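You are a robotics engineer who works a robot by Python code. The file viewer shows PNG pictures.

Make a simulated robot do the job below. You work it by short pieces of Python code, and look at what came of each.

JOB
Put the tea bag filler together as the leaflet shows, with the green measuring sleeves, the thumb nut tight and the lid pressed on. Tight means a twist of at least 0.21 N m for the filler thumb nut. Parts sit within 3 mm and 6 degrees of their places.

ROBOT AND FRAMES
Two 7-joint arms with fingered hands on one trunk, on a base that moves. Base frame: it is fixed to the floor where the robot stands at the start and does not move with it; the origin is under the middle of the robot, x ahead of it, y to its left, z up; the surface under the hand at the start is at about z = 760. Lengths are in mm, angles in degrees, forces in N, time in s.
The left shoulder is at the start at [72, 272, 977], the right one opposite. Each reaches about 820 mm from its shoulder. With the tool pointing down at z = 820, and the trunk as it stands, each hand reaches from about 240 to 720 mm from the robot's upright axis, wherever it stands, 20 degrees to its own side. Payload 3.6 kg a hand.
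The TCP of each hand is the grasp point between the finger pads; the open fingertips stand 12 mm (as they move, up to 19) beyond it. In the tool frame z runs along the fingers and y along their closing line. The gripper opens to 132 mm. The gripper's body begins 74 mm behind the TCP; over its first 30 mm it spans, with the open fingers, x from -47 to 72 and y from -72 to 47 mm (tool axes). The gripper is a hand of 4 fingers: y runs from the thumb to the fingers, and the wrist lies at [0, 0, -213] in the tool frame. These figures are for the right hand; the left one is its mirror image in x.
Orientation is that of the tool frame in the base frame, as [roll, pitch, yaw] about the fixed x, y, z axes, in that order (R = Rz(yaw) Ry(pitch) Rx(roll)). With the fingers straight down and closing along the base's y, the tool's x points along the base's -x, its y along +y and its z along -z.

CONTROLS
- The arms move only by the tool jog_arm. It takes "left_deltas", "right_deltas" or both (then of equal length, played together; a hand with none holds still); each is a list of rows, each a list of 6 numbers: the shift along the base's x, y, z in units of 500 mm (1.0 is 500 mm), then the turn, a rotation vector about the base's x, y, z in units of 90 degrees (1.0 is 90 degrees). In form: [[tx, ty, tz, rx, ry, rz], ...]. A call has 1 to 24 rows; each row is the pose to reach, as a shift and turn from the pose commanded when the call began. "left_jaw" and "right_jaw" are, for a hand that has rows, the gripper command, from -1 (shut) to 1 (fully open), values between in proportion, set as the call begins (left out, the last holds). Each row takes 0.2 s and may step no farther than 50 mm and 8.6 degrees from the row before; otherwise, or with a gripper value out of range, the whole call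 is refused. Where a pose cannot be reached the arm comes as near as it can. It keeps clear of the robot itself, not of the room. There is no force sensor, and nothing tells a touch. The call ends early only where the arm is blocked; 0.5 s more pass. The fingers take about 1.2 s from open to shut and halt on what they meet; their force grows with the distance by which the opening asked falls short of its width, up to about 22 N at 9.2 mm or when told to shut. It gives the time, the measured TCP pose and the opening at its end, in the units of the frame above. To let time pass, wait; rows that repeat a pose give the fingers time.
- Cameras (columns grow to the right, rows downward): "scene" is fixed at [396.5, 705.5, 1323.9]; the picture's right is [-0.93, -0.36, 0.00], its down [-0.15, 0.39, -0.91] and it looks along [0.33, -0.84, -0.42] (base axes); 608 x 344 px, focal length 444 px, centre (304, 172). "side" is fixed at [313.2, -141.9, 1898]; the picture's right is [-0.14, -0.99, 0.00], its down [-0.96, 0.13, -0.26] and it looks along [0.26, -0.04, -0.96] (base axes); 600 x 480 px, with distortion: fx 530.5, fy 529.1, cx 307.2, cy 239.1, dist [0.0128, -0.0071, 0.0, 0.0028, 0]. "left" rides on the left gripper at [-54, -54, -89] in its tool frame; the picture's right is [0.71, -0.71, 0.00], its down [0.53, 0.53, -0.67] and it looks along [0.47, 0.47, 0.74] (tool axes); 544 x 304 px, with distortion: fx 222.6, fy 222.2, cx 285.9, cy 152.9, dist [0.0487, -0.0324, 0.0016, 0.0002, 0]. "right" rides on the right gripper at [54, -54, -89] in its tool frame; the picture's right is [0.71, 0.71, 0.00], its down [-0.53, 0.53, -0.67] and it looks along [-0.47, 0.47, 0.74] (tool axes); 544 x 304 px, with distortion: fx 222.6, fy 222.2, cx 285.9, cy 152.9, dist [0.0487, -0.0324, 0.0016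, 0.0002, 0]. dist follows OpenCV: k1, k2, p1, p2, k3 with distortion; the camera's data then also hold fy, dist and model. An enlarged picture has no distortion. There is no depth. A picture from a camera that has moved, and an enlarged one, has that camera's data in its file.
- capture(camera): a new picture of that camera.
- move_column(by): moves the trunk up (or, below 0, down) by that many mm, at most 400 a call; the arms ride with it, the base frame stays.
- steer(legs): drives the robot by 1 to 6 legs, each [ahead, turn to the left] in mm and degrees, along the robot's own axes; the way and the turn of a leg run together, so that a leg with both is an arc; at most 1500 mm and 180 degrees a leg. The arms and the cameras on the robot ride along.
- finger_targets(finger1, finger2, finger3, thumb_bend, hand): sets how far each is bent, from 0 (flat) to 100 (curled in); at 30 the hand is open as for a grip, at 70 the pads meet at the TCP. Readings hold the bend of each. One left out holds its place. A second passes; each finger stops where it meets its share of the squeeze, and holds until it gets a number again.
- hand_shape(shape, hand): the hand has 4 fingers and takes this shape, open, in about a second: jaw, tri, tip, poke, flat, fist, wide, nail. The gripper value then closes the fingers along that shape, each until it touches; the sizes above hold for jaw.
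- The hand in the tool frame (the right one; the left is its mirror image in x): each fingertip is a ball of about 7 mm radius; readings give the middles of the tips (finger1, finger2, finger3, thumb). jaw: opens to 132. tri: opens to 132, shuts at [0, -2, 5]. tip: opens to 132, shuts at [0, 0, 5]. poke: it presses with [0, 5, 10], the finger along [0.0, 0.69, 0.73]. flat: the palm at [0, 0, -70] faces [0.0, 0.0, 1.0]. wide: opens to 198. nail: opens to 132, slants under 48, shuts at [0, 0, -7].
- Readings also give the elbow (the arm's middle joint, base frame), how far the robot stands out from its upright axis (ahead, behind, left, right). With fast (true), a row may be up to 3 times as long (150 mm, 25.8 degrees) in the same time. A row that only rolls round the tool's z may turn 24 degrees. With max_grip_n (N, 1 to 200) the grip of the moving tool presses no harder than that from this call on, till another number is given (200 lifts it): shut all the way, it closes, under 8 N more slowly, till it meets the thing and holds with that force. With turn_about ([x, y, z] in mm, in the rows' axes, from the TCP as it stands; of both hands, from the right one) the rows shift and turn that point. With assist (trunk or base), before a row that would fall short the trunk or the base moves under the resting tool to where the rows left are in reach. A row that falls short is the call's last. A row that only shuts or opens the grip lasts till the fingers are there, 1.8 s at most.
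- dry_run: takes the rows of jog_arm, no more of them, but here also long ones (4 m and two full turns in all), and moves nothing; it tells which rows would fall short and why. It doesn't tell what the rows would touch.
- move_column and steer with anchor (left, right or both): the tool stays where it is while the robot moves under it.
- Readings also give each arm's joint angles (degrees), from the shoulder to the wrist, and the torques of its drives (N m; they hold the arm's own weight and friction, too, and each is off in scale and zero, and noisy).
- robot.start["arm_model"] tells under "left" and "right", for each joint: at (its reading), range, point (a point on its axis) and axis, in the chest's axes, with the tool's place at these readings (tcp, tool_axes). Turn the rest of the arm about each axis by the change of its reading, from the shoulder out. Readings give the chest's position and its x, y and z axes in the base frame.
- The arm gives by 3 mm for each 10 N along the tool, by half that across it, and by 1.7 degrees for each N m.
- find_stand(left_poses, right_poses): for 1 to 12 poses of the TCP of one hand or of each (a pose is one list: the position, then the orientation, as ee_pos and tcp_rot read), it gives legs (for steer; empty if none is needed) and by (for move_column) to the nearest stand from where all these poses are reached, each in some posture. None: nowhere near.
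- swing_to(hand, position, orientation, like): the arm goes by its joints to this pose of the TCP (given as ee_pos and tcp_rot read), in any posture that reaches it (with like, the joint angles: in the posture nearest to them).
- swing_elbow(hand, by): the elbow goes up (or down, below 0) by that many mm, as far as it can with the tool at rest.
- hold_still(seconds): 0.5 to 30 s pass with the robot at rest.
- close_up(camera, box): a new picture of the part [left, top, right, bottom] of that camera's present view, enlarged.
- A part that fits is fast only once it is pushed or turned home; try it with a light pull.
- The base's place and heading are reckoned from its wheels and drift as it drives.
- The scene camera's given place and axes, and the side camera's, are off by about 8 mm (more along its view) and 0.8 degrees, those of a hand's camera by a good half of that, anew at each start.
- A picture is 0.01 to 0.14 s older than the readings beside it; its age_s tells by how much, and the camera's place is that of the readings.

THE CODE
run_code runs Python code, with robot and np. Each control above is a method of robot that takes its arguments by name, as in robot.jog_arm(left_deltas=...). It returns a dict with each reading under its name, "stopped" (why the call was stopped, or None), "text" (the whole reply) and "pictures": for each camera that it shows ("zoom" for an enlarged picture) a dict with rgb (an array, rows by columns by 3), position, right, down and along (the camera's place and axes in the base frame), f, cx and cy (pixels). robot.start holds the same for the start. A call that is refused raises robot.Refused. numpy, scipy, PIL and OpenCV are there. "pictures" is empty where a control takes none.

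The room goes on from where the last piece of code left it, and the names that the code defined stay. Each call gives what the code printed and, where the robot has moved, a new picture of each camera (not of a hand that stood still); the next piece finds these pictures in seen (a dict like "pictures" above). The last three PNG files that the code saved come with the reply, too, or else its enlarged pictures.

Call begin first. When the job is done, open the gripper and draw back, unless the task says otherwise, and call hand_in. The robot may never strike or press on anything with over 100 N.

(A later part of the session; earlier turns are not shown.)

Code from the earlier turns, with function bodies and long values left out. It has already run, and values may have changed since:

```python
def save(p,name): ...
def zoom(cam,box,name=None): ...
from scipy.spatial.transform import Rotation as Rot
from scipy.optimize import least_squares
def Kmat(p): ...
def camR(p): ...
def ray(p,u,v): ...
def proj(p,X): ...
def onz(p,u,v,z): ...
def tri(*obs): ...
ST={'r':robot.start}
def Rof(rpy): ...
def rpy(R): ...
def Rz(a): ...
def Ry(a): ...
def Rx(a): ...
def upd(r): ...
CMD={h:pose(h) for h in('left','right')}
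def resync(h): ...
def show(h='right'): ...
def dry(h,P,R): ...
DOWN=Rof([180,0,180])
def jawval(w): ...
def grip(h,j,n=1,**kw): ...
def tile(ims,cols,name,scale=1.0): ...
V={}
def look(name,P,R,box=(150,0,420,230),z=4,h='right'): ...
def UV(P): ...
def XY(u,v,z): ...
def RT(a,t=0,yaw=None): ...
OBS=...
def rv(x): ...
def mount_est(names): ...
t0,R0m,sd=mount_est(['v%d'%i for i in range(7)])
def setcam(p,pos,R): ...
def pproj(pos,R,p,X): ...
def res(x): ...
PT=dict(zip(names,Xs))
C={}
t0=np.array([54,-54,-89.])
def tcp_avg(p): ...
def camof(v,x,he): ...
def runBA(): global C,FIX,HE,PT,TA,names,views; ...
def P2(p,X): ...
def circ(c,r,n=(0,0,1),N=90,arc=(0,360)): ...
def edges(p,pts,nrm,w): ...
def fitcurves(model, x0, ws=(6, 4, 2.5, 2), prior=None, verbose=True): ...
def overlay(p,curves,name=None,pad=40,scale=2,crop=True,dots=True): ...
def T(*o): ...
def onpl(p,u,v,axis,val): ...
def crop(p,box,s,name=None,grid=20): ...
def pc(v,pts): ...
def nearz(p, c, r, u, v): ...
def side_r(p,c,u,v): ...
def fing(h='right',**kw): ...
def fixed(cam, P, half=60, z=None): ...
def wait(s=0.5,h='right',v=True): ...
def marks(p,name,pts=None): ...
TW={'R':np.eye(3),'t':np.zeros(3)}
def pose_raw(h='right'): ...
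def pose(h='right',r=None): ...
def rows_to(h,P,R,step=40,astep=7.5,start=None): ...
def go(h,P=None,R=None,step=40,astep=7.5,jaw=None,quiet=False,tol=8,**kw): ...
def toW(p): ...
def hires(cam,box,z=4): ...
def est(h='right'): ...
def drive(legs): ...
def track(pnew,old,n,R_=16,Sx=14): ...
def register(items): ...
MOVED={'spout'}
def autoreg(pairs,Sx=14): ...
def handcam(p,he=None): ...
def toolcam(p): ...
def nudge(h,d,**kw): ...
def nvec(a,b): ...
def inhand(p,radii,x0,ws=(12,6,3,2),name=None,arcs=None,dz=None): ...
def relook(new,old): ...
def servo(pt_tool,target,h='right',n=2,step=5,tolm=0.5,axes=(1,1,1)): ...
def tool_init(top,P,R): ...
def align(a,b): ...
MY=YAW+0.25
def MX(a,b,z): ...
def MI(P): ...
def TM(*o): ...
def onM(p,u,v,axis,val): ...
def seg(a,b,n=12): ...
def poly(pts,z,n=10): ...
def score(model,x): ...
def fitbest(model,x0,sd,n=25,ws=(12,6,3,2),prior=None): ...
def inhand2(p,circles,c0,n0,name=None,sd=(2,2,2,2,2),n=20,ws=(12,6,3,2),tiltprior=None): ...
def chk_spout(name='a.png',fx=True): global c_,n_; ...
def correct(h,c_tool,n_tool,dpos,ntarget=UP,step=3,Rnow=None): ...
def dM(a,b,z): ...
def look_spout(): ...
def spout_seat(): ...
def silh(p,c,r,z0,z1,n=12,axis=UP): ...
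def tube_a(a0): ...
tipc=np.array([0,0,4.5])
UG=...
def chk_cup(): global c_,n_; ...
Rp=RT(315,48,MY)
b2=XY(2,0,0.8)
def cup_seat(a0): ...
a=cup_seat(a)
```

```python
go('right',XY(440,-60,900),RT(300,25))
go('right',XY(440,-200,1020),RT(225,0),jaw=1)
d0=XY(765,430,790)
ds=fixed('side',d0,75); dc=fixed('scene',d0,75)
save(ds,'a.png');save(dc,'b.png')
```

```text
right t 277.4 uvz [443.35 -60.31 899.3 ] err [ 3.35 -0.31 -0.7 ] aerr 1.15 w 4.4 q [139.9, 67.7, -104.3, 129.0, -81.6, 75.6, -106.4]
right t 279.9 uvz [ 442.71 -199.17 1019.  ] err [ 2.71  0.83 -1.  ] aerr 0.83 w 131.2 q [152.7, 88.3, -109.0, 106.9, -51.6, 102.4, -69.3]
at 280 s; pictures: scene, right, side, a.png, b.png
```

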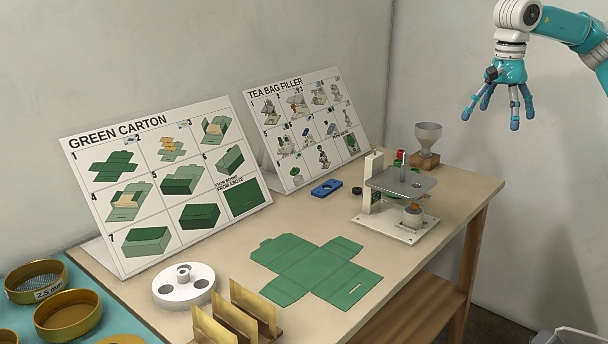

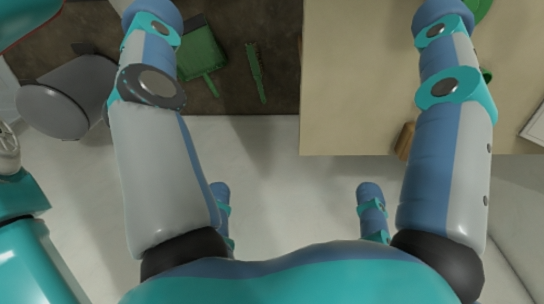

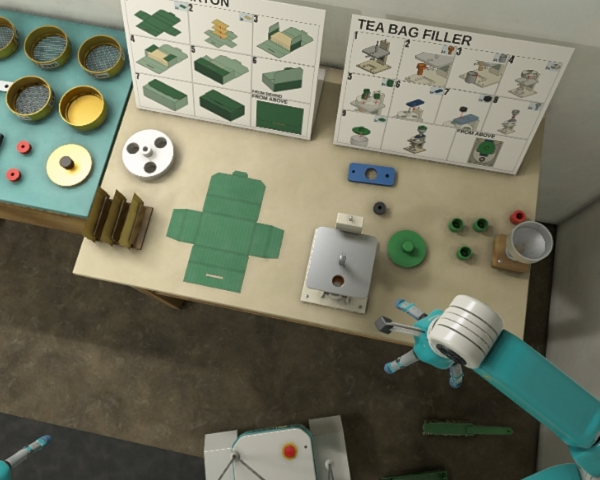

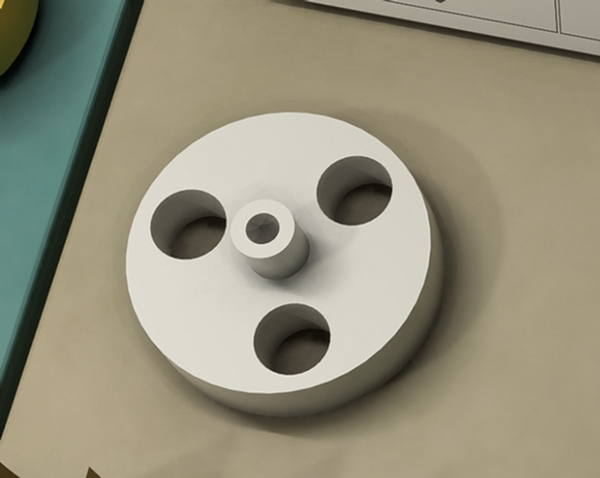

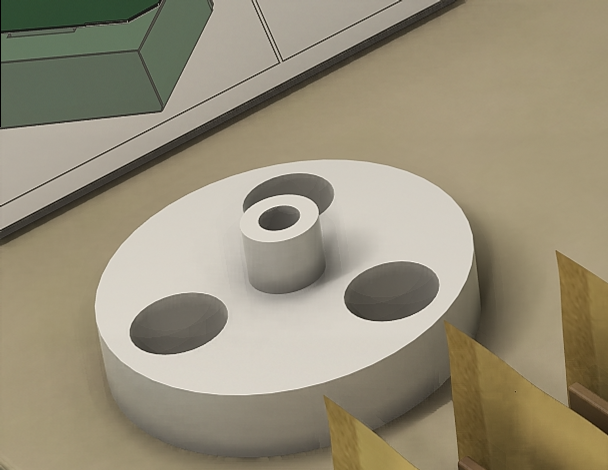

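```python
hub,e=tri((ds,263,229),(dc,279.5,218.5)); print('hub',UV(hub),e)
hs=[tri((ds,*a),(dc,*b))[0] for a,b in [((188,225),(179,324)),((355,191),(289,199)),((292,339),(392,291))]]
print([UV(h) for h in hs])
dcen=np.mean(hs,0); ang=[np.degrees(np.arctan2(*(h-dcen)[1::-1]))-MY for h in hs]; print(UV(dcen),ang,[np.linalg.norm(h-dcen) for h in hs])
def disc_curves(c,R,D,N=60):
    # c: centre of the disc's top face, R: its axes (x to a hole), D: sizes
    n=R[:,2]; o=[circ(c,D['R'],n,N=2*N),circ(c+n*D['H'],D['rh'],n,N=N),circ(c+n*D['H'],D['rb'],n,N=N//2)]
    return o+[circ(c+R@Rz(120*k)@np.array([D['rp'],0,0]),D['ro'],n,N=N) for k in range(3)]
def mod(x):
    D=dict(R=x[4],H=x[5],rh=x[6],rb=x[7],rp=x[8],ro=x[9])
    return [(q,c) for q in(ds,dc) for c in disc_curves(x[:3],Rz(MY+x[3]),D)]
x=fitbest(mod,np.r_[dcen,ang[0],57,hub[2]-dcen[2],12,6,37,14],(.5,)*4+(1,1,.3,.3,.3,.3),n=10,ws=(8,4,2)); print(UV(x[:3]),x[3:])
DISC=dict(R=x[4],H=x[5],rh=x[6],rb=x[7],rp=x[8],ro=x[9]); disc_c=x[:3]; disc_a=x[3]
tile([overlay(q,disc_curves(disc_c,Rz(MY+disc_a),DISC),crop=False,scale=1.2) for q in(ds,dc)],2,'a.png')
c8=C['v8']
for z0,z1,r0 in[(880,912,5.5),(925,938,3.9)]:
    x=fitbest(lambda x:[(C[v],s) for v in('v0','v1','v4','v5','v8','scene') for s in silh(C[v],MX(x[0],x[1],0),x[2],z0,z1)],[0,0,r0],(.3,.3,.3),n=6,ws=(4,2,2)); print('spindle',x)
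x=fitbest(lambda x:[(C[v],s) for v in('v0','v1','v4','v5','v8','scene') for s in silh(C[v],MX(x[0],x[1],0),x[2],921,929)],[77.1,0,3],(.3,.3,.3),n=6,ws=(4,2,2)); print('pin',x)
print('shoulder',TM(('v8',848,492),('v5',602,579),('v3',580,412),('scene',624,293)),'col',TM(('v8',848,232),('v3',818,207),('scene',436,265)),TM(('v8',858,181),('v3',909,163),('scene',393,254)))
```

```text
hub [761.31 439.34 803.53] [0.5 0.5]
[array([764.73, 476.44, 783.51]), array([791.28, 417.58, 783.92]), array([727.57, 424.16, 783.64])]
[761.19 439.39 783.69] [np.float64(84.29780730475545), np.float64(-36.197280606857944), np.float64(-155.87965947053289)] [np.float64(37.216730635218134), np.float64(37.16499409609741), np.float64(36.91170465409869)]
   score 0.57 hits 10 [760.85 439.03 783.79] [84.1  58.04 20.19 11.98  6.25 36.99 14.47]
   score 0.68 hits 6 spindle [ 0.09 -0.16  5.95]
   score 0.67 hits 6 spindle [ 0.05 -0.2   3.88]
   score 0.86 hits 6 pin [77.09 -0.27  2.97]
shoulder [  0.11   0.21 915.47] col [ 67.85  23.54 916.41] [ 87.39  24.23 916.14]
at 280 s; pictures: a.png
```

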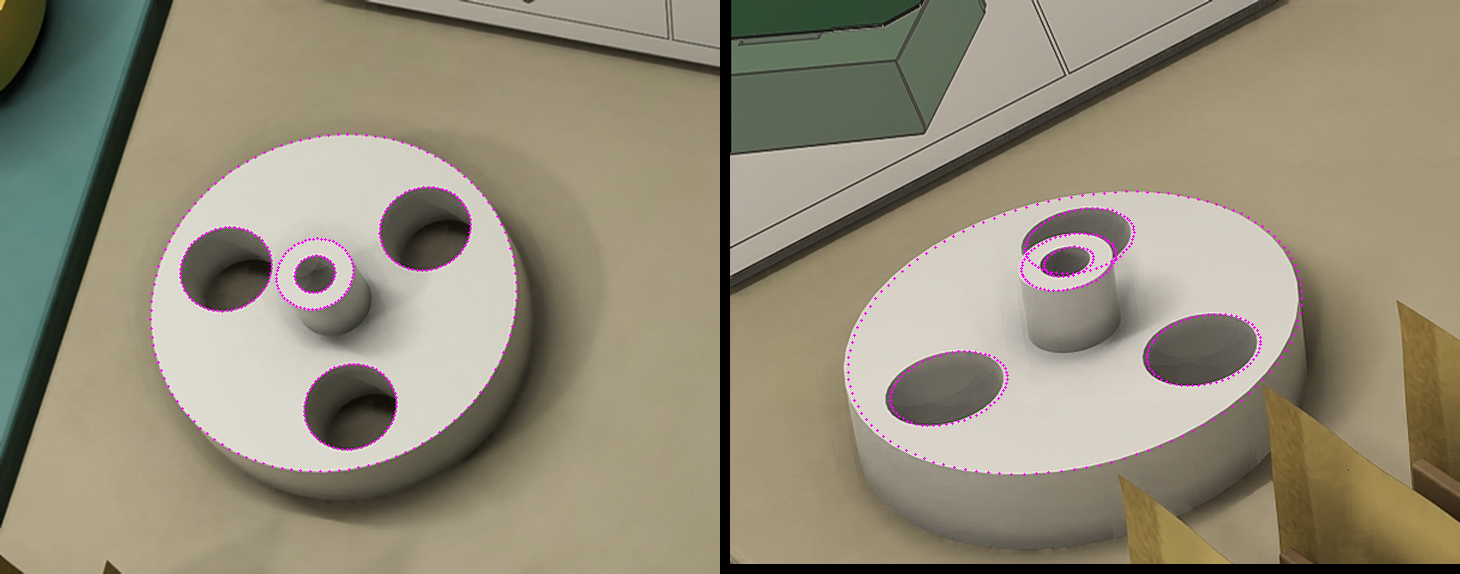

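```python
resync('left')
go('left',CMD['left'][0]+[0,0,100],Rz(10)@DOWN)
go('right',CMD['right'][0]+XY(-60,0,0))
drive([[0,-14.8],[172,0],[0,-25]])
print(UV(pose('left')[0]),UV(pose('right')[0]),rpy(pose('left')[1]),ST['r']['left_joint angles'])
```

```text
left t 284.1 uvz [  85.73  432.14 1026.7 ] err [-1.85 -0.76 -0.9 ] aerr 0.55 w 131.7 q [53.8, 130.1, -5.2, 118.5, -37.6, 105.8, -45.1]
right t 285.0 uvz [ 384.45 -199.4  1016.4 ] err [ 4.45  0.6  -3.6 ] aerr 0.81 w 131.2 q [156.3, 92.3, -105.3, 117.8, -47.2, 103.2, -59.9]
t: 289.2 [117.0, -28.9, -39.1] [421.0, 259.0, 608.0, 601.0]
[ 508.87  280.85 1025.4 ] [ 343.79 -399.08 1017.4 ] [179.9    0.1  150.87] [51.1, 129.5, -1.2, 118.3, -37.1, 106.0, -43.2]
at 289 s; pictures: scene, right, left, side
```

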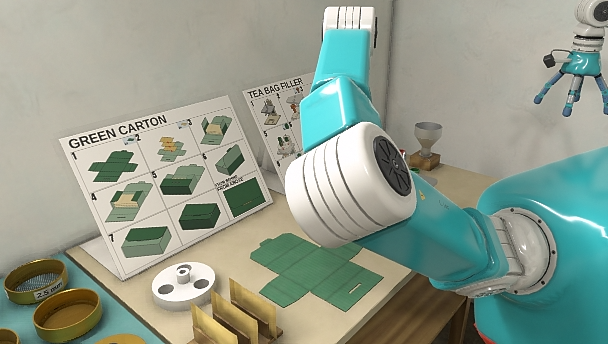

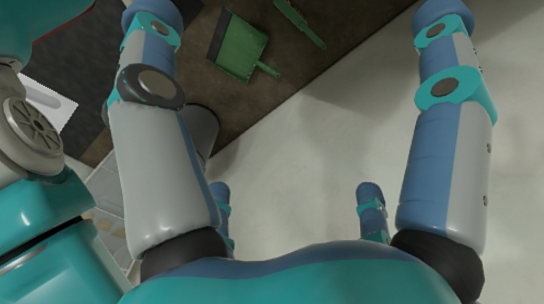

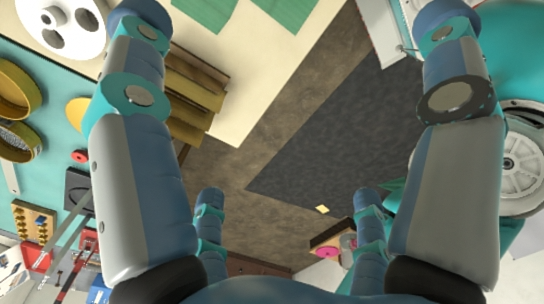

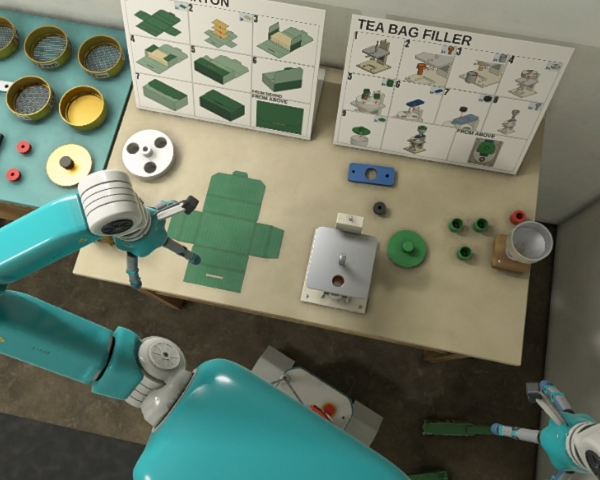

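```python
MOVED|={'cup'}
def pose(h='right',r=None):
    P,R=pose_raw(h); R=R@Rz(-90) if h=='left' else R   # left hand: frame turned so its camera sits like the right one's
    return TW['R']@P+TW['t'],TW['R']@R
resync('left'); HEL=np.zeros(6)
def relook(new,old,h='right'):
    P,R=tcp_avg(V[old]); look(new,P,R,box=(190,0,420,215),h=h)
for old in ('v0','v5'):
    print(dry('left',*tcp_avg(V[old]))[:120])
relook('l0','v0','left'); relook('l5','v5','left')
marks(handcam(V['l0']),'a.png');marks(handcam(V['l5']),'b.png')
```

```text
left hand would fall short: row 3, 4 (row 3: joint 2 at its end (1 is at the shoulder); short by 80.0 mm and 14.0 degree
left hand would fall short: row 4, 5, 6 (row 4: joint 2 at its end (1 is at the shoulder); short by 20.0 mm and 8.0 degr
t: 291.3
left_ee_pos: [540.6, -96.5, 1019.6]
left_tcp_rot: [179.9, 0.3, 118.3]
left_width: 131.7
left_shape: jaw
left_bend: [30.0, 30.0, 30.0, 30.0]
left_fingertips: [[-72.9, -0.1, 5.6], [0.0, 74.0, 5.0], [72.9, -0.3, 5.0], [-0.1, -72.3, 4.6]]
left_joint angles: [-34.9, 144.8, 88.3, 101.8, -45.5, 10
left t 291.3 pos [540.6, -96.5, 1019.6] rot [179.9, 0.3, 118.3] w 131.7 q [-34.9, 144.8, 88.3, 101.8, -45.5, 101.0, -49.5] elb [557.5, 193.1, 1163.2]
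Traceback (most recent call last):
  File "code64", line 11, in <module>
    relook('l0','v0','left'); relook('l5','v5','left')
    ~~~~~~^^^^^^^^^^^^^^^^^^
  File "code64", line 8, in relook
    P,R=tcp_avg(V[old]); look(new,P,R,box=(190,0,420,215),h=h)
                         ~~~~^^^^^^^^^^^^^^^^^^^^^^^^^^^^^^^^^
  File "code10", line 25, in look
    go(h,P,R); upd(robot.hold_still(seconds=0.5)); t=time.time(); V[name]=hires(h,box,z); print(name,V[name]['rgb'].shape,round(time.time()-t,1),'meas-cmd',pose(h)[0]-CMD[h][0],Rot.from_matrix(pose(h)[1]@CMD[h][1].T).as_rotvec(degrees=True))
    ~~^^^^^^^
  File "code27", line 25, in go
    print(r['text'][:300]); show(h); resync(h); raise RuntimeError('move fell short %s %.1f'%(e,ea))
                                                ^^^^^^^^^^^^^^^^^^^^^^^^^^^^^^^^^^^^^^^^^^^^^^^^^^^^
RuntimeError: move fell short [ 32.61 166.91   3.61] 28.3
at 291 s; pictures: scene, left, side
```

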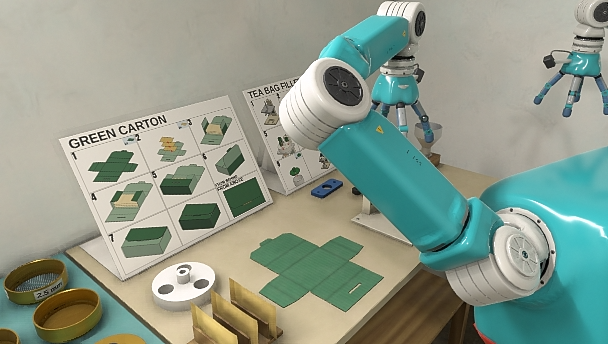

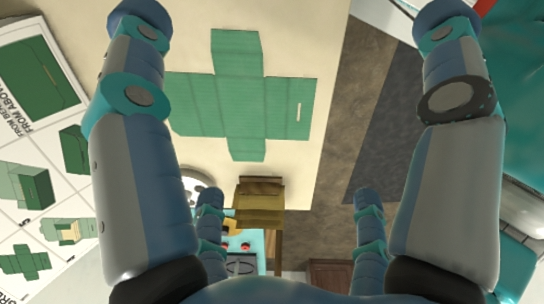

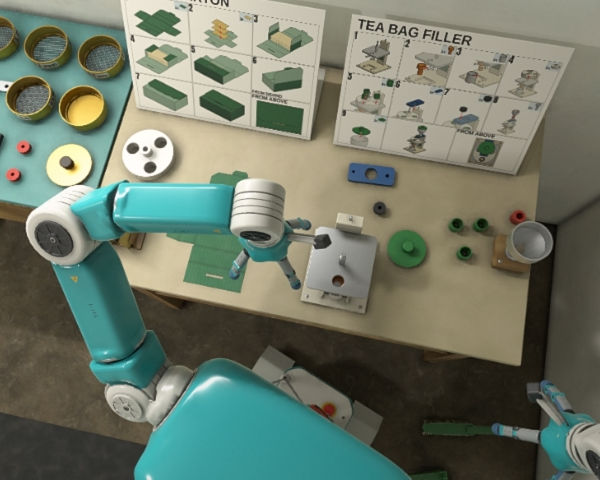

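```python
def swing(h,P,R,like):
    Pr=TW['R'].T@(np.array(P)-TW['t']); Rr=TW['R'].T@R; Rr=Rr@Rz(90) if h=='left' else Rr
    r=upd(robot.swing_to(hand=h,position=[float(a) for a in Pr],orientation=[float(a) for a in rpy(Rr)],like=like)); resync(h); show(h); print(r['text'].split('t: ')[0][:200]); return r
print(dry('left',XY(470,270,1110),RT(70))[:150])
go('left',XY(470,270,1110),RT(70))
swing('left',XY(520,230,1100),RT(70),[138,75,-85,95,-50,105,0])
for old in ('v0','v5','v1','v3'):
    print(dry('left',*tcp_avg(V[old]))[:120])
print(dry('left',disc_c+[0,0,15],RT(70))[:120])
```

```text
every row is in reach
left fingertips at the last pose, as now bent (base frame): [[585.0, 49.0, 1107.0], [575.0, 152.0, 1107.0], [473.0, 142.0, 1107.
left t 294.0 uvz [ 464.92  266.26 1112.4 ] err [-5.08 -3.74  2.4 ] aerr 0.36 w 131.7 q [40.9, 136.1, 18.8, 104.3, -26.5, 117.5, -51.2]
left t 295.3 pos [567.4, 45.6, 1099.7] rot [179.8, 0.1, 140.5] w 131.7 q [21.9, 138.5, 29.4, 99.4, -31.0, 110.6, -54.0] elb [462.9, 307.7, 1187.1]

left hand would fall short: row 2, 3 (row 2: joint 2 at its end (1 is at the shoulder); short by 84.0 mm and 13.0 degree
left hand would fall short: row 3, 4, 5 (row 3: joint 2 at its end (1 is at the shoulder); short by 34.0 mm and 14.0 deg
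left hand would fall short: row 2, 3 (row 2: joint 2 at its end (1 is at the shoulder); short by 84.0 mm and 2.0 degrees
left hand would fall short: row 4, 5, 6 (row 4: joint 2 at its end (1 is at the shoulder); short by 35.0 mm and 17.0 deg
every row is in reach
left fingertips at the last pose, as now bent (base frame): [[919.0, 112.0, 794.0], [909.0, 215.0,
at 295 s; pictures: scene, left, side
```

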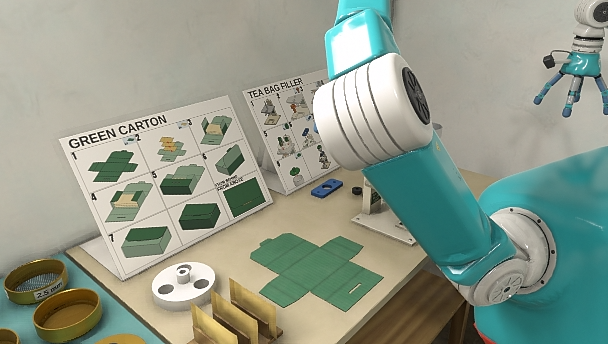

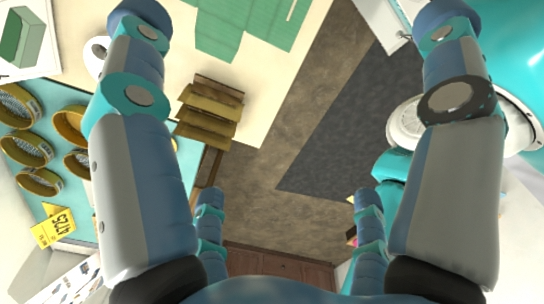

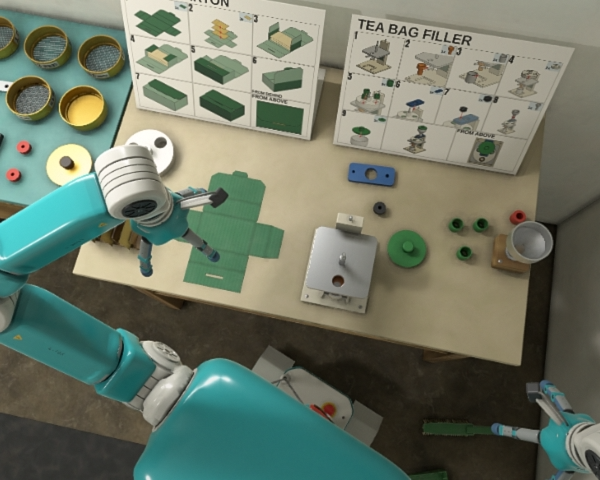

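```python
AM=robot.start['arm_model']
def fk(h,q):
    m=AM[h]; R=np.eye(3); t=np.zeros(3); pts=[]
    for i in range(7):
        a=np.array(m['axis'][i]); a=a/np.linalg.norm(a); p=np.array(m['point'][i]); pts.append(R@p+t)
        Ri=rv(a*(q[i]-m['at'][i])); t=R@(p-Ri@p)+t; R=R@Ri
    A=np.array(m['tool_axes']).T; u,s,vt=np.linalg.svd(A)
    Cp=np.array(ST['r']['chest position']); Cr=np.array(ST['r']['chest axes']).T
    f=lambda x:TW['R']@(Cp+Cr@x)+TW['t']
    Rw=TW['R']@Cr@R@(u@vt); Rw=Rw@Rz(-90) if h=='left' else Rw
    return f(R@np.array(m['tcp'])+t),Rw,[f(p) for p in pts]
def ik(h,P,R,q0,margin=6):
    lim=np.array(AM[h]['range'],float); lo,hi=lim[:,0]+margin,lim[:,1]-margin; lo[5]-=margin-1; hi[5]+=margin-1
    def f(q):
        p,r,_=fk(h,q); return np.r_[p-P,Rot.from_matrix(r@R.T).as_rotvec()*300,(q-q0)*.01]
    s=least_squares(f,np.clip(q0,lo+.1,hi-.1),bounds=(lo,hi)); return s.x,np.linalg.norm(s.fun[:6]),UV(fk(h,s.x)[2][3])
P,R,_=fk('left',ST['r']['left_joint angles']); print(P-pose('left')[0],Rot.from_matrix(R@pose('left')[1].T).as_rotvec(degrees=True))
for nm,P in [('mach hi',MX(0,0,1030)),('mach',MX(0,0,912)),('mid',XY(560,100,1060)),('disc hi',disc_c+[0,0,150]),('disc',disc_c+[0,0,15])]:
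    for q0 in ([138,50,-75,80,-55,105,0],[0,130,50,80,-40,100,-50]):
        print(nm,*ik('left',P,RT(70),np.array(q0,float)))
```

```text
[-13.97  20.65   2.84] [-1.2  -0.68  0.03]
mach hi [129.19  45.42 -75.4   80.21 -57.85 106.05 -22.31] 0.0006875053996613895 [ 542.09  230.61 1148.34]
mach hi [-41.53 141.    89.99 105.49 -50.6   84.65 -28.82] 141.43819619689404 [ 474.2   397.49 1137.29]
mach [119.4   47.97 -79.91  96.5  -64.5   91.93 -16.42] 0.0008172791352862227 [ 569.38  247.84 1102.63]
mach [-53.98 141.    89.99 114.87 -60.48  74.92 -25.28] 128.36329234666385 [ 496.93  398.11 1106.14]
mid [129.69  69.   -71.15  98.39 -51.09 112.28 -23.23] 0.0009548699245419372 [ 522.76  357.87 1146.74]
mid [-36.68 141.    89.99  96.54 -47.43 104.53 -33.4 ] 39.83112840728338 [ 463.8   398.29 1148.14]
disc hi [112.86  93.78 -92.51  64.27 -75.24 103.78 -96.74] 0.0034178491602348433 [ 483.92  475.3  1070.86]
disc hi [ -40.97  135.19   38.04   51.2   -51.05   94.32 -106.4 ] 0.005690176752035031 [ 474.26  434.35 1106.68]
disc [ 99.03  96.56 -98.9   75.9  -71.21  82.2  -93.83] 0.003147582386991221 [ 477.95  492.32 1041.43]
disc [ -52.44  131.82   35.74   65.45  -49.71   73.36 -102.68] 0.003936686678947903 [ 479.03  452.84 1076.07]
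at 295 s; pictures: none, as the robot has not moved
```

```python
swing('left',XY(560,60,1070),RT(70),[131,60,-72,92,-52,111,-20])
for old in ('v0','v5','v1','v3'):
    print(dry('left',*tcp_avg(V[old]))[:120])
```

```text
Traceback (most recent call last):
  File "code67", line 2, in <module>
    swing('left',XY(560,60,1070),RT(70),[131,60,-72,92,-52,111,-20])
    ~~~~~^^^^^^^^^^^^^^^^^^^^^^^^^^^^^^^^^^^^^^^^^^^^^^^^^^^^^^^^^^^
  File "code65", line 4, in swing
    r=upd(robot.swing_to(hand=h,position=[float(a) for a in Pr],orientation=[float(a) for a in rpy(Rr)],like=like)); resync(h); show(h); print(r['text'].split('t: ')[0][:200]); return r
          ~~~~~~~~~~~~~~^^^^^^^^^^^^^^^^^^^^^^^^^^^^^^^^^^^^^^^^^^^^^^^^^^^^^^^^^^^^^^^^^^^^^^^^^^^^^^^^^^^^^^^^^^
Refused: it found no way there; nothing moved
at 295 s; pictures: scene, side
```

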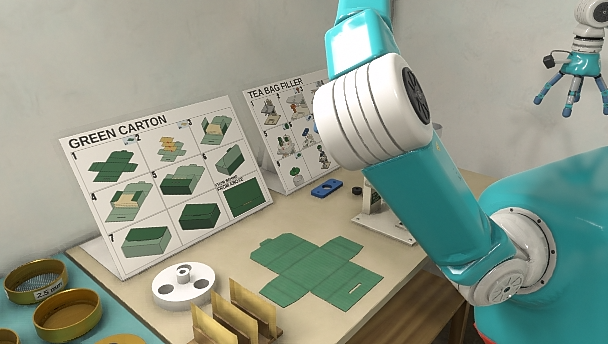

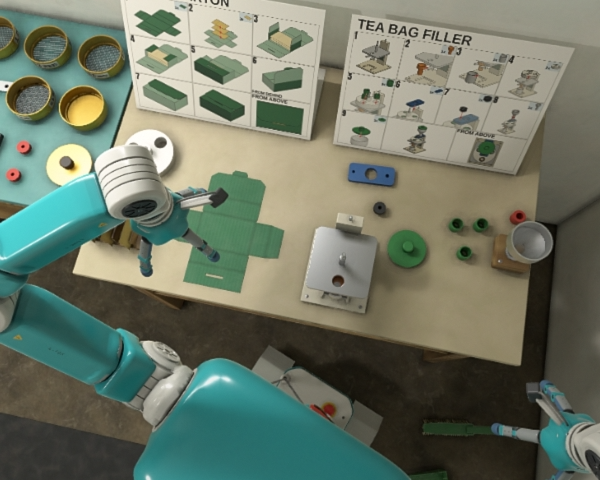

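```python
go('left',XY(520,240,980),RT(70),jaw=jawval(50))
print(ST['r']['left_elbow'])
r=upd(robot.swing_elbow(hand='left',by=-70)); show('left'); resync('left')
q0=np.array(ST['r']['left_joint angles'])
for P in (XY(560,200,990),XY(540,230,985),XY(580,150,1000)):
    q1,e,el=ik('left',P,RT(70),np.array([110,90,-70,110,-55,105,-30.]))
    path=np.array([UV(fk('left',q0+(q1-q0)*s)[0]) for s in np.linspace(0,1,9)]); print(q1,e,'\n',path.T)
```

```text
left t 297.0 uvz [521.75 238.42 981.3 ] err [ 1.75 -1.58  1.3 ] aerr 0.23 w 52.7 q [26.2, 122.8, 22.2, 123.0, -41.6, 99.5, -43.3]
[517.0, 342.9, 1124.8]
left t 299.3 pos [571.8, 51.5, 980.8] rot [-179.8, -0.1, 140.5] w 50.3 q [-49.1, 115.8, 101.9, 120.8, -49.5, 108.8, -33.9] elb [556.3, 331.2, 1086.2]
[116.39  89.82 -65.69 116.75 -53.78 108.96 -30.27] 0.00020601927826077753 
 [[504.13 512.65 522.12 532.68 543.54 552.91 558.9  560.91 560.  ]
 [252.95 270.79 283.33 286.49 278.49 260.75 237.67 215.37 200.  ]
 [983.57 983.88 980.53 974.59 968.84 966.32 968.86 976.83 990.  ]]
[115.88  96.89 -64.49 121.8  -51.49 109.19 -31.97] 0.00041081738429777156 
 [[504.13 509.62 516.1  523.33 530.7  537.04 541.04 541.97 540.  ]
 [252.95 267.63 278.81 283.52 280.36 270.08 255.49 240.69 230.  ]
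 [983.57 982.76 979.84 975.4  971.11 968.96 970.39 975.83 985.  ]]
[118.46  79.38 -67.67 109.02 -56.08 108.75 -27.62] 0.00038380714532598677 
 [[ 504.13  516.65  530.19  545.48  561.19  573.98  580.82  581.72  580.  ]
 [ 252.95  275.46  290.11  290.72  274.68  244.5   207.43  172.97  150.  ]
 [ 983.57  986.02  982.19  974.12  966.62  964.34  969.32  981.24 1000.  ]]
at 299 s; pictures: scene, left, side
```

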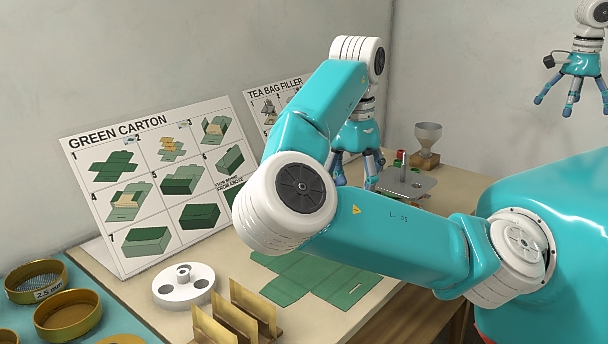

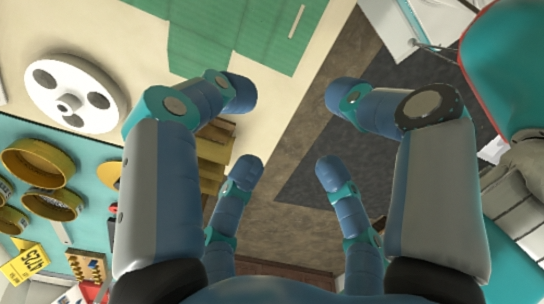

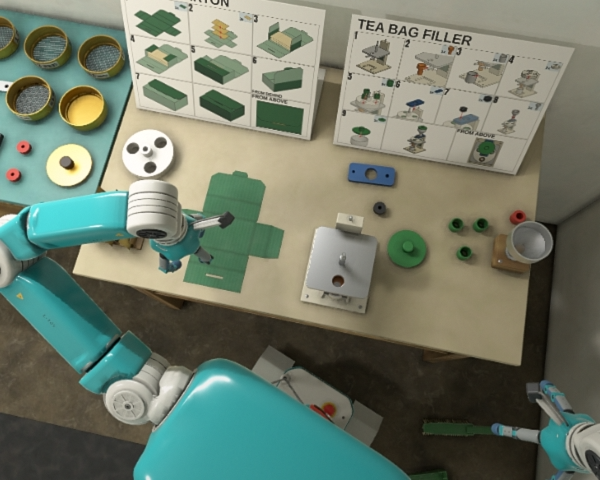

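```python
swing('left',XY(560,200,990),RT(70),[116,90,-66,117,-54,109,-30])
for old in ('v0','v5','v1','v3'):
    print(dry('left',*tcp_avg(V[old]))[:120])
print(dry('left',disc_c+[0,0,15],RT(70))[:120])
```

```text
left t 305.3 pos [594.6, 1.8, 989.9] rot [-179.7, 0.0, 140.6] w 50.3 q [115.9, 94.1, -63.0, 120.5, -51.7, 108.8, -29.8] elb [599.0, 285.6, 1097.5]

every row is in reach
left fingertips at the last pose, as now bent (base frame): [[508.0, -294.0, 1011.0], [540.0, -263
every row is in reach
left fingertips at the last pose, as now bent (base frame): [[416.0, -224.0, 1013.0], [457.0, -240
every row is in reach
left fingertips at the last pose, as now bent (base frame): [[570.0, -282.0, 1004.0], [560.0, -239
every row is in reach
left fingertips at the last pose, as now bent (base frame): [[558.0, -166.0, 1023.0], [526.0, -197
every row is in reach
left fingertips at the last pose, as now bent (base frame): [[887.0, 141.0, 794.0], [884.0, 186.0,
at 305 s; pictures: scene, left, side
```

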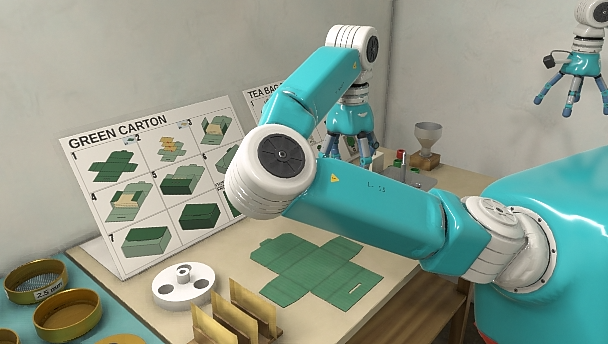

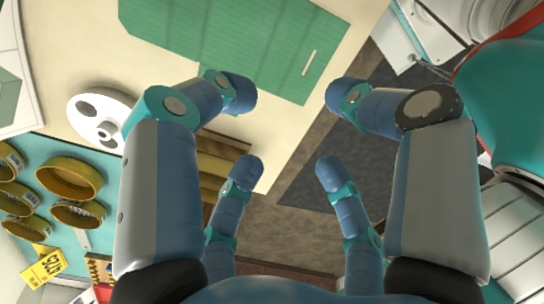

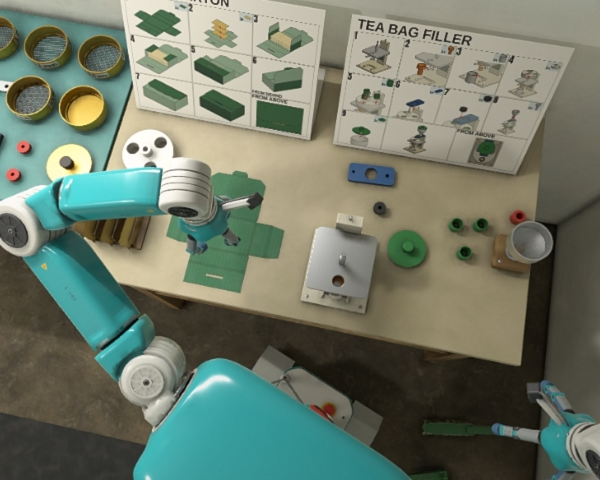

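```python
go('left',XY(570,80,1020),RT(40),jaw=1)
relook('l5','v5','left'); relook('l0','v0','left'); relook('l1','v1','left')
go('left',XY(600,-20,1030),RT(140))
relook('l3','v3','left')
marks(handcam(V['l5']),'a.png');marks(handcam(V['l3']),'b.png')
```

```text
left t 306.8 uvz [ 571.77   80.46 1017.8 ] err [ 1.77  0.46 -2.2 ] aerr 0.52 w 131.7 q [125.4, 70.5, -69.0, 106.5, -53.1, 107.7, -49.5]
left t 309.6 uvz [ 490.96  -50.37 1018.2 ] err [1.94 1.26 0.25] aerr 0.40 w 131.7 q [130.4, 46.5, -66.5, 99.8, -52.7, 102.1, -116.8]
l5 (865, 919, 3) 8.2 meas-cmd [2.35 0.63 0.05] [-0.28 -0.13 -0.16]
left t 312.2 uvz [ 566.51  -79.55 1014.9 ] err [-0.77 -0.4  -1.09] aerr 0.14 w 131.7 q [134.7, 43.7, -81.8, 83.6, -53.2, 99.2, -70.0]
l0 (865, 919, 3) 8.2 meas-cmd [-1.16  0.08 -0.89] [ 0.02 -0.   -0.34]
left t 315.2 uvz [ 599.69  -69.3  1009.2 ] err [-2.19  1.65  0.56] aerr 0.64 w 131.7 q [139.1, 44.3, -93.8, 79.3, -48.9, 95.5, -19.3]
l1 (865, 919, 3) 8.9 meas-cmd [-1.51  2.29  0.46] [ 0.59 -0.25 -0.06]
left t 318.0 uvz [ 599.86  -19.39 1027.4 ] err [-0.14  0.61 -2.6 ] aerr 0.54 w 131.7 q [149.3, 51.9, -107.1, 86.0, -41.0, 91.9, 34.6]
left t 320.0 uvz [ 593.59    0.45 1026.2 ] err [ 1.03  0.72 -1.34] aerr 0.58 w 131.7 q [156.8, 53.7, -117.6, 90.5, -35.2, 87.4, 89.6]
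l3 (865, 919, 3) 8.1 meas-cmd [ 0.21  0.04 -1.74] [-0.03  0.48 -0.23]
BL [537.6 508.9]; BR [284.6 510.2]; FL [578.5 181.5]; FR [250.9 184.3]; b1 [428.3 738.6]; b2 [296.1 744.5]; bc [359.4 741.6]; cup [ 40.  308.8]; hole [420.7 390.8]; knob [112.8 546.2]; nut [291.8 653.1]; pin [419.5 803.4]; sp [425.3 660.3]; spout [871.3 128.6]; 
BR [648.5 277.6]; FL [173.1 156.7]; FR [327.2 417.1]; cup [462.2 560.6]; g3 [796.1 627.8]; hole [292.  405.4]; knob [720.  449.7]; nut [891.5 190.2]; pin [731.6 342.4]; sp [404.9 502.2]; ss [808.2 732.7];
at 320 s; pictures: scene, left, side, a.png, b.png
```

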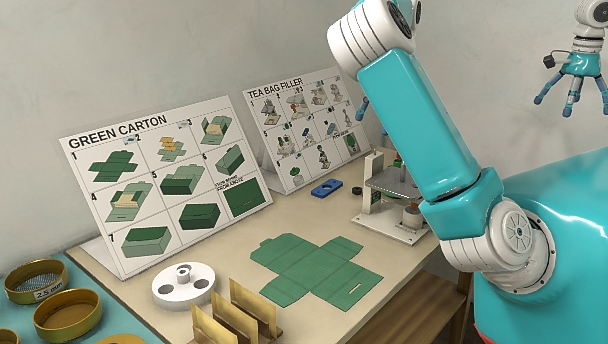

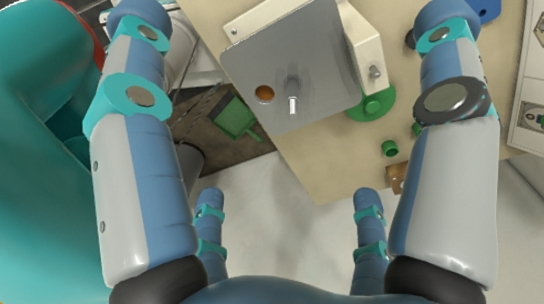

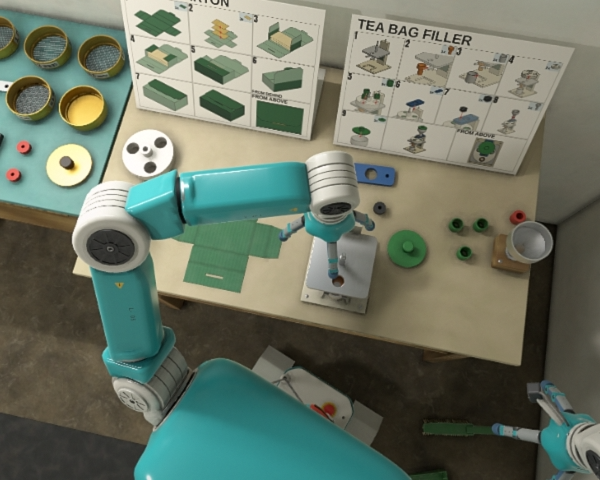

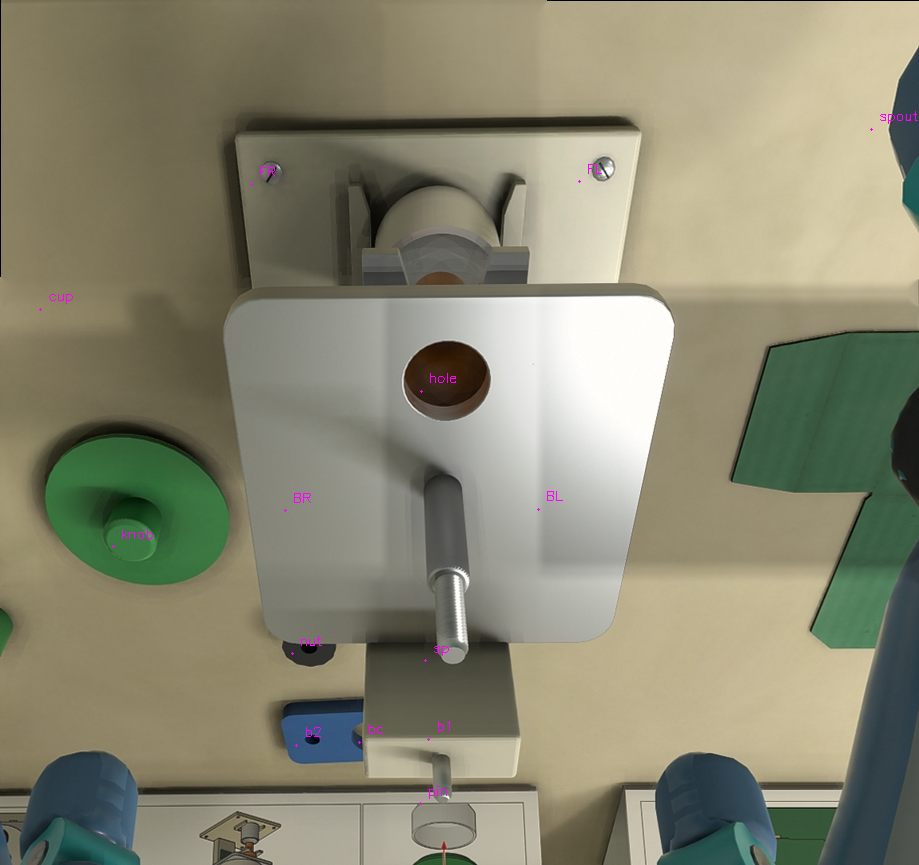

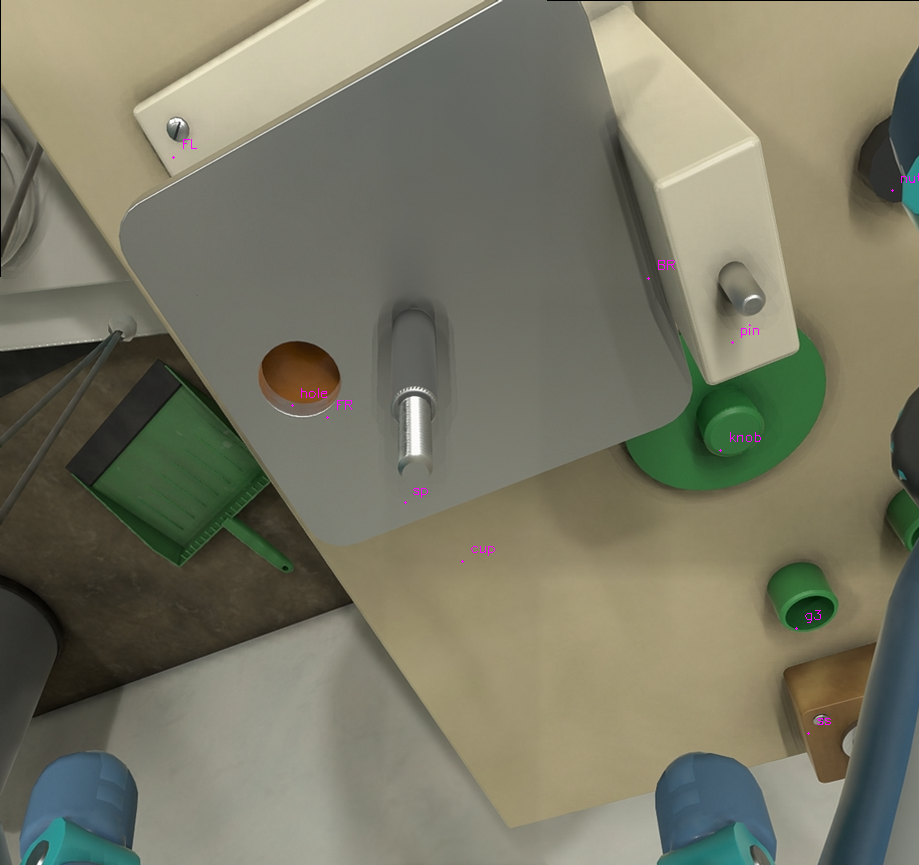

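```python
def register(items,fit_he=None):
    global HEL
    c0=PT['sp']
    def cam(p,xv,xt,he):
        P,R=tcp_avg(p); Rt=Rz(xt[2]); P=Rt@(P-c0)+c0+[xt[0],xt[1],0]+xv[:3]; R=rv(xv[3:])@Rt@R
        he=he if fit_he else (HE if p['cam']=='right' else HEL)
        return P+R@(t0+he[:3]),R@rv(he[3:])@R0m
    def f(x):
        o=[x[:3]/np.array([20,20,2]),x[3:9]/np.array([5,5,5,.6,.6,.6])]
        for i,(p,ob) in enumerate(items):
            xv=x[9+6*i:15+6*i]; o.append(xv/np.array([.5,.5,.5,.12,.12,.12])); pos,R=cam(p,xv,x[:3],x[3:9])
            o.append((pproj(pos,R,p,np.array([PT[n] for n in ob]))-.5-np.array(list(ob.values()))).ravel()/0.8)
        return np.concatenate(o)
    s=least_squares(f,np.zeros(9+6*len(items)),loss='soft_l1'); x=s.x
    print('drift',x[:3],'he',x[3:9],'\nper view',x[9:].reshape(-1,6),'max res',abs(f(x)).max().round(1))
    Rt=Rz(x[2]); tt=c0-Rt@c0+[x[0],x[1],0]
    TW['t']=Rt@TW['t']+tt; TW['R']=Rt@TW['R']
    if fit_he: HEL=x[3:9].copy()
    for h in CMD: CMD[h]=(Rt@CMD[h][0]+tt,Rt@CMD[h][1])
it=[]
for new,old in [('l5','v5'),('l0','v0'),('l1','v1'),('l3','v3')]:
    p=handcam(V[new]); ob={n:track(p,old,n,Sx=50) for n in OBS[old] if n not in MOVED|{'c1','c2'}}; ob={n:q for n,q in ob.items() if q is not None}
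    print(new,{n:(q-P2(p,PT[n])[0]).round(0).tolist() for n,q in ob.items()}); it.append((V[new],ob))
save(V['l0'],'a.png');save(V['l1'],'b.png')
```

```text
l5 {'sp': [28.0, -5.0], 'FL': [25.0, -12.0], 'knob': [18.0, -7.0], 'nut': [17.0, -4.0], 'b2': [16.0, -5.0]}
l0 {'sp': [16.0, -1.0], 'pin': [16.0, 0.0], 'BR': [14.0, -2.0]}
l1 {'pin': [-1.0, 4.0]}
l3 {'pin': [21.0, -38.0], 'FL': [4.0, -29.0], 'knob': [13.0, -21.0], 'g3': [13.0, -15.0], 'ss': [12.0, -12.0]}
at 320 s; pictures: a.png, b.png
```

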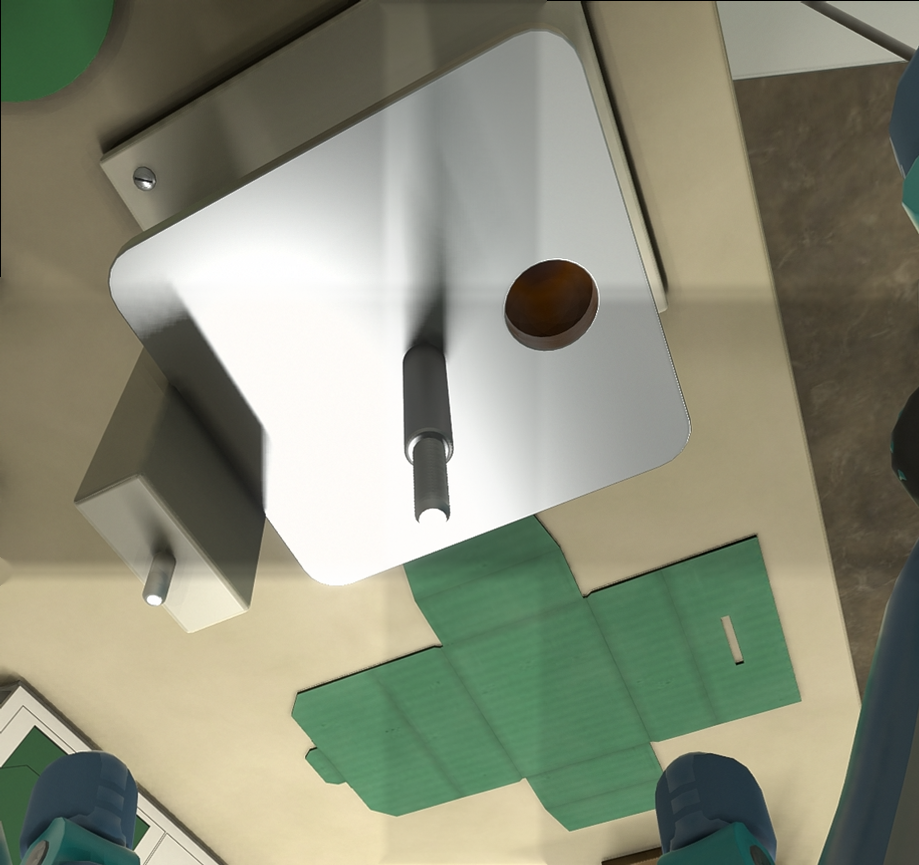

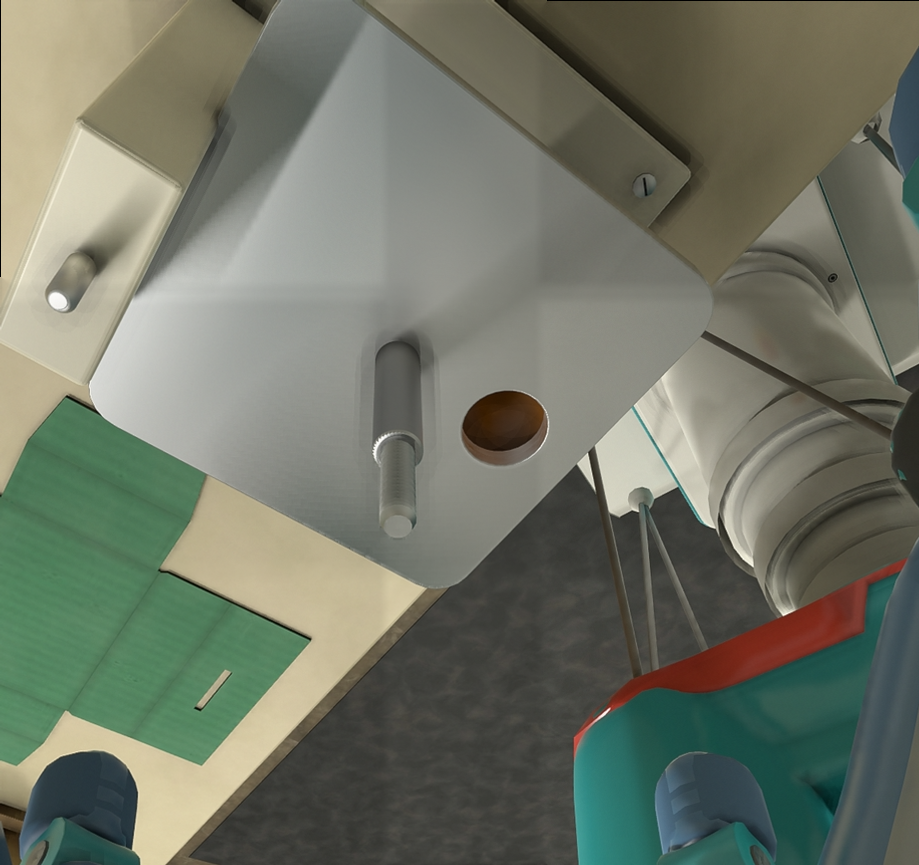

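```python
it[0][1].update(FR=(271,172),hole=(446.5,380.5),pin=(442.5,798))
it[1][1].update(hole=(552,304.5))
it[2][1].update(hole=(505,428),sp=(398,526),FR=(644,185))
it[3][1].update(hole=(299.5,379),sp=(415,472))
register(it,fit_he=True)
go('left',XY(600,100,1020),RT(110),jaw=jawval(60))
print(dry('left',disc_c+[0,0,100],RT(110))[:100])
go('left',XY(700,330,980),RT(110))
go('left',disc_c+[0,0,75],RT(110),step=25)
save(hires('left',(190,0,400,200),4),'a.png')
```

```text
drift [-1.92 -3.5  -0.26] he [-3.61  0.75  1.32  0.01 -0.42  0.05] 
per view [[ 0.08  0.06 -0.4  -0.05  0.01  0.02]
 [-0.08  0.58  0.31 -0.04 -0.02 -0.08]
 [ 0.43 -0.78 -0.6  -0.08  0.03 -0.03]
 [-0.45 -0.02  0.77 -0.07  0.03  0.1 ]] max res 2.6
left t 323.2 uvz [ 598.44  100.05 1019.5 ] err [-1.56  0.05 -0.5 ] aerr 0.53 w 59.3 q [146.1, 74.8, -101.0, 103.6, -48.5, 97.8, 4.6]
every row is in reach
left fingertips at the last pose, as now bent (base frame): [[901.0, 167.0, 87
left t 325.7 uvz [700.54 328.79 979.2 ] err [ 0.54 -1.21 -0.8 ] aerr 0.30 w 59.3 q [135.4, 99.1, -103.4, 90.6, -67.7, 107.5, -32.4]
left t 327.6 uvz [760.57 440.36 859.1 ] err [-0.28  1.34  0.31] aerr 0.44 w 59.3 q [119.8, 100.7, -112.9, 75.9, -70.5, 89.2, -56.0]
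at 328 s; pictures: scene, left, side, a.png
```

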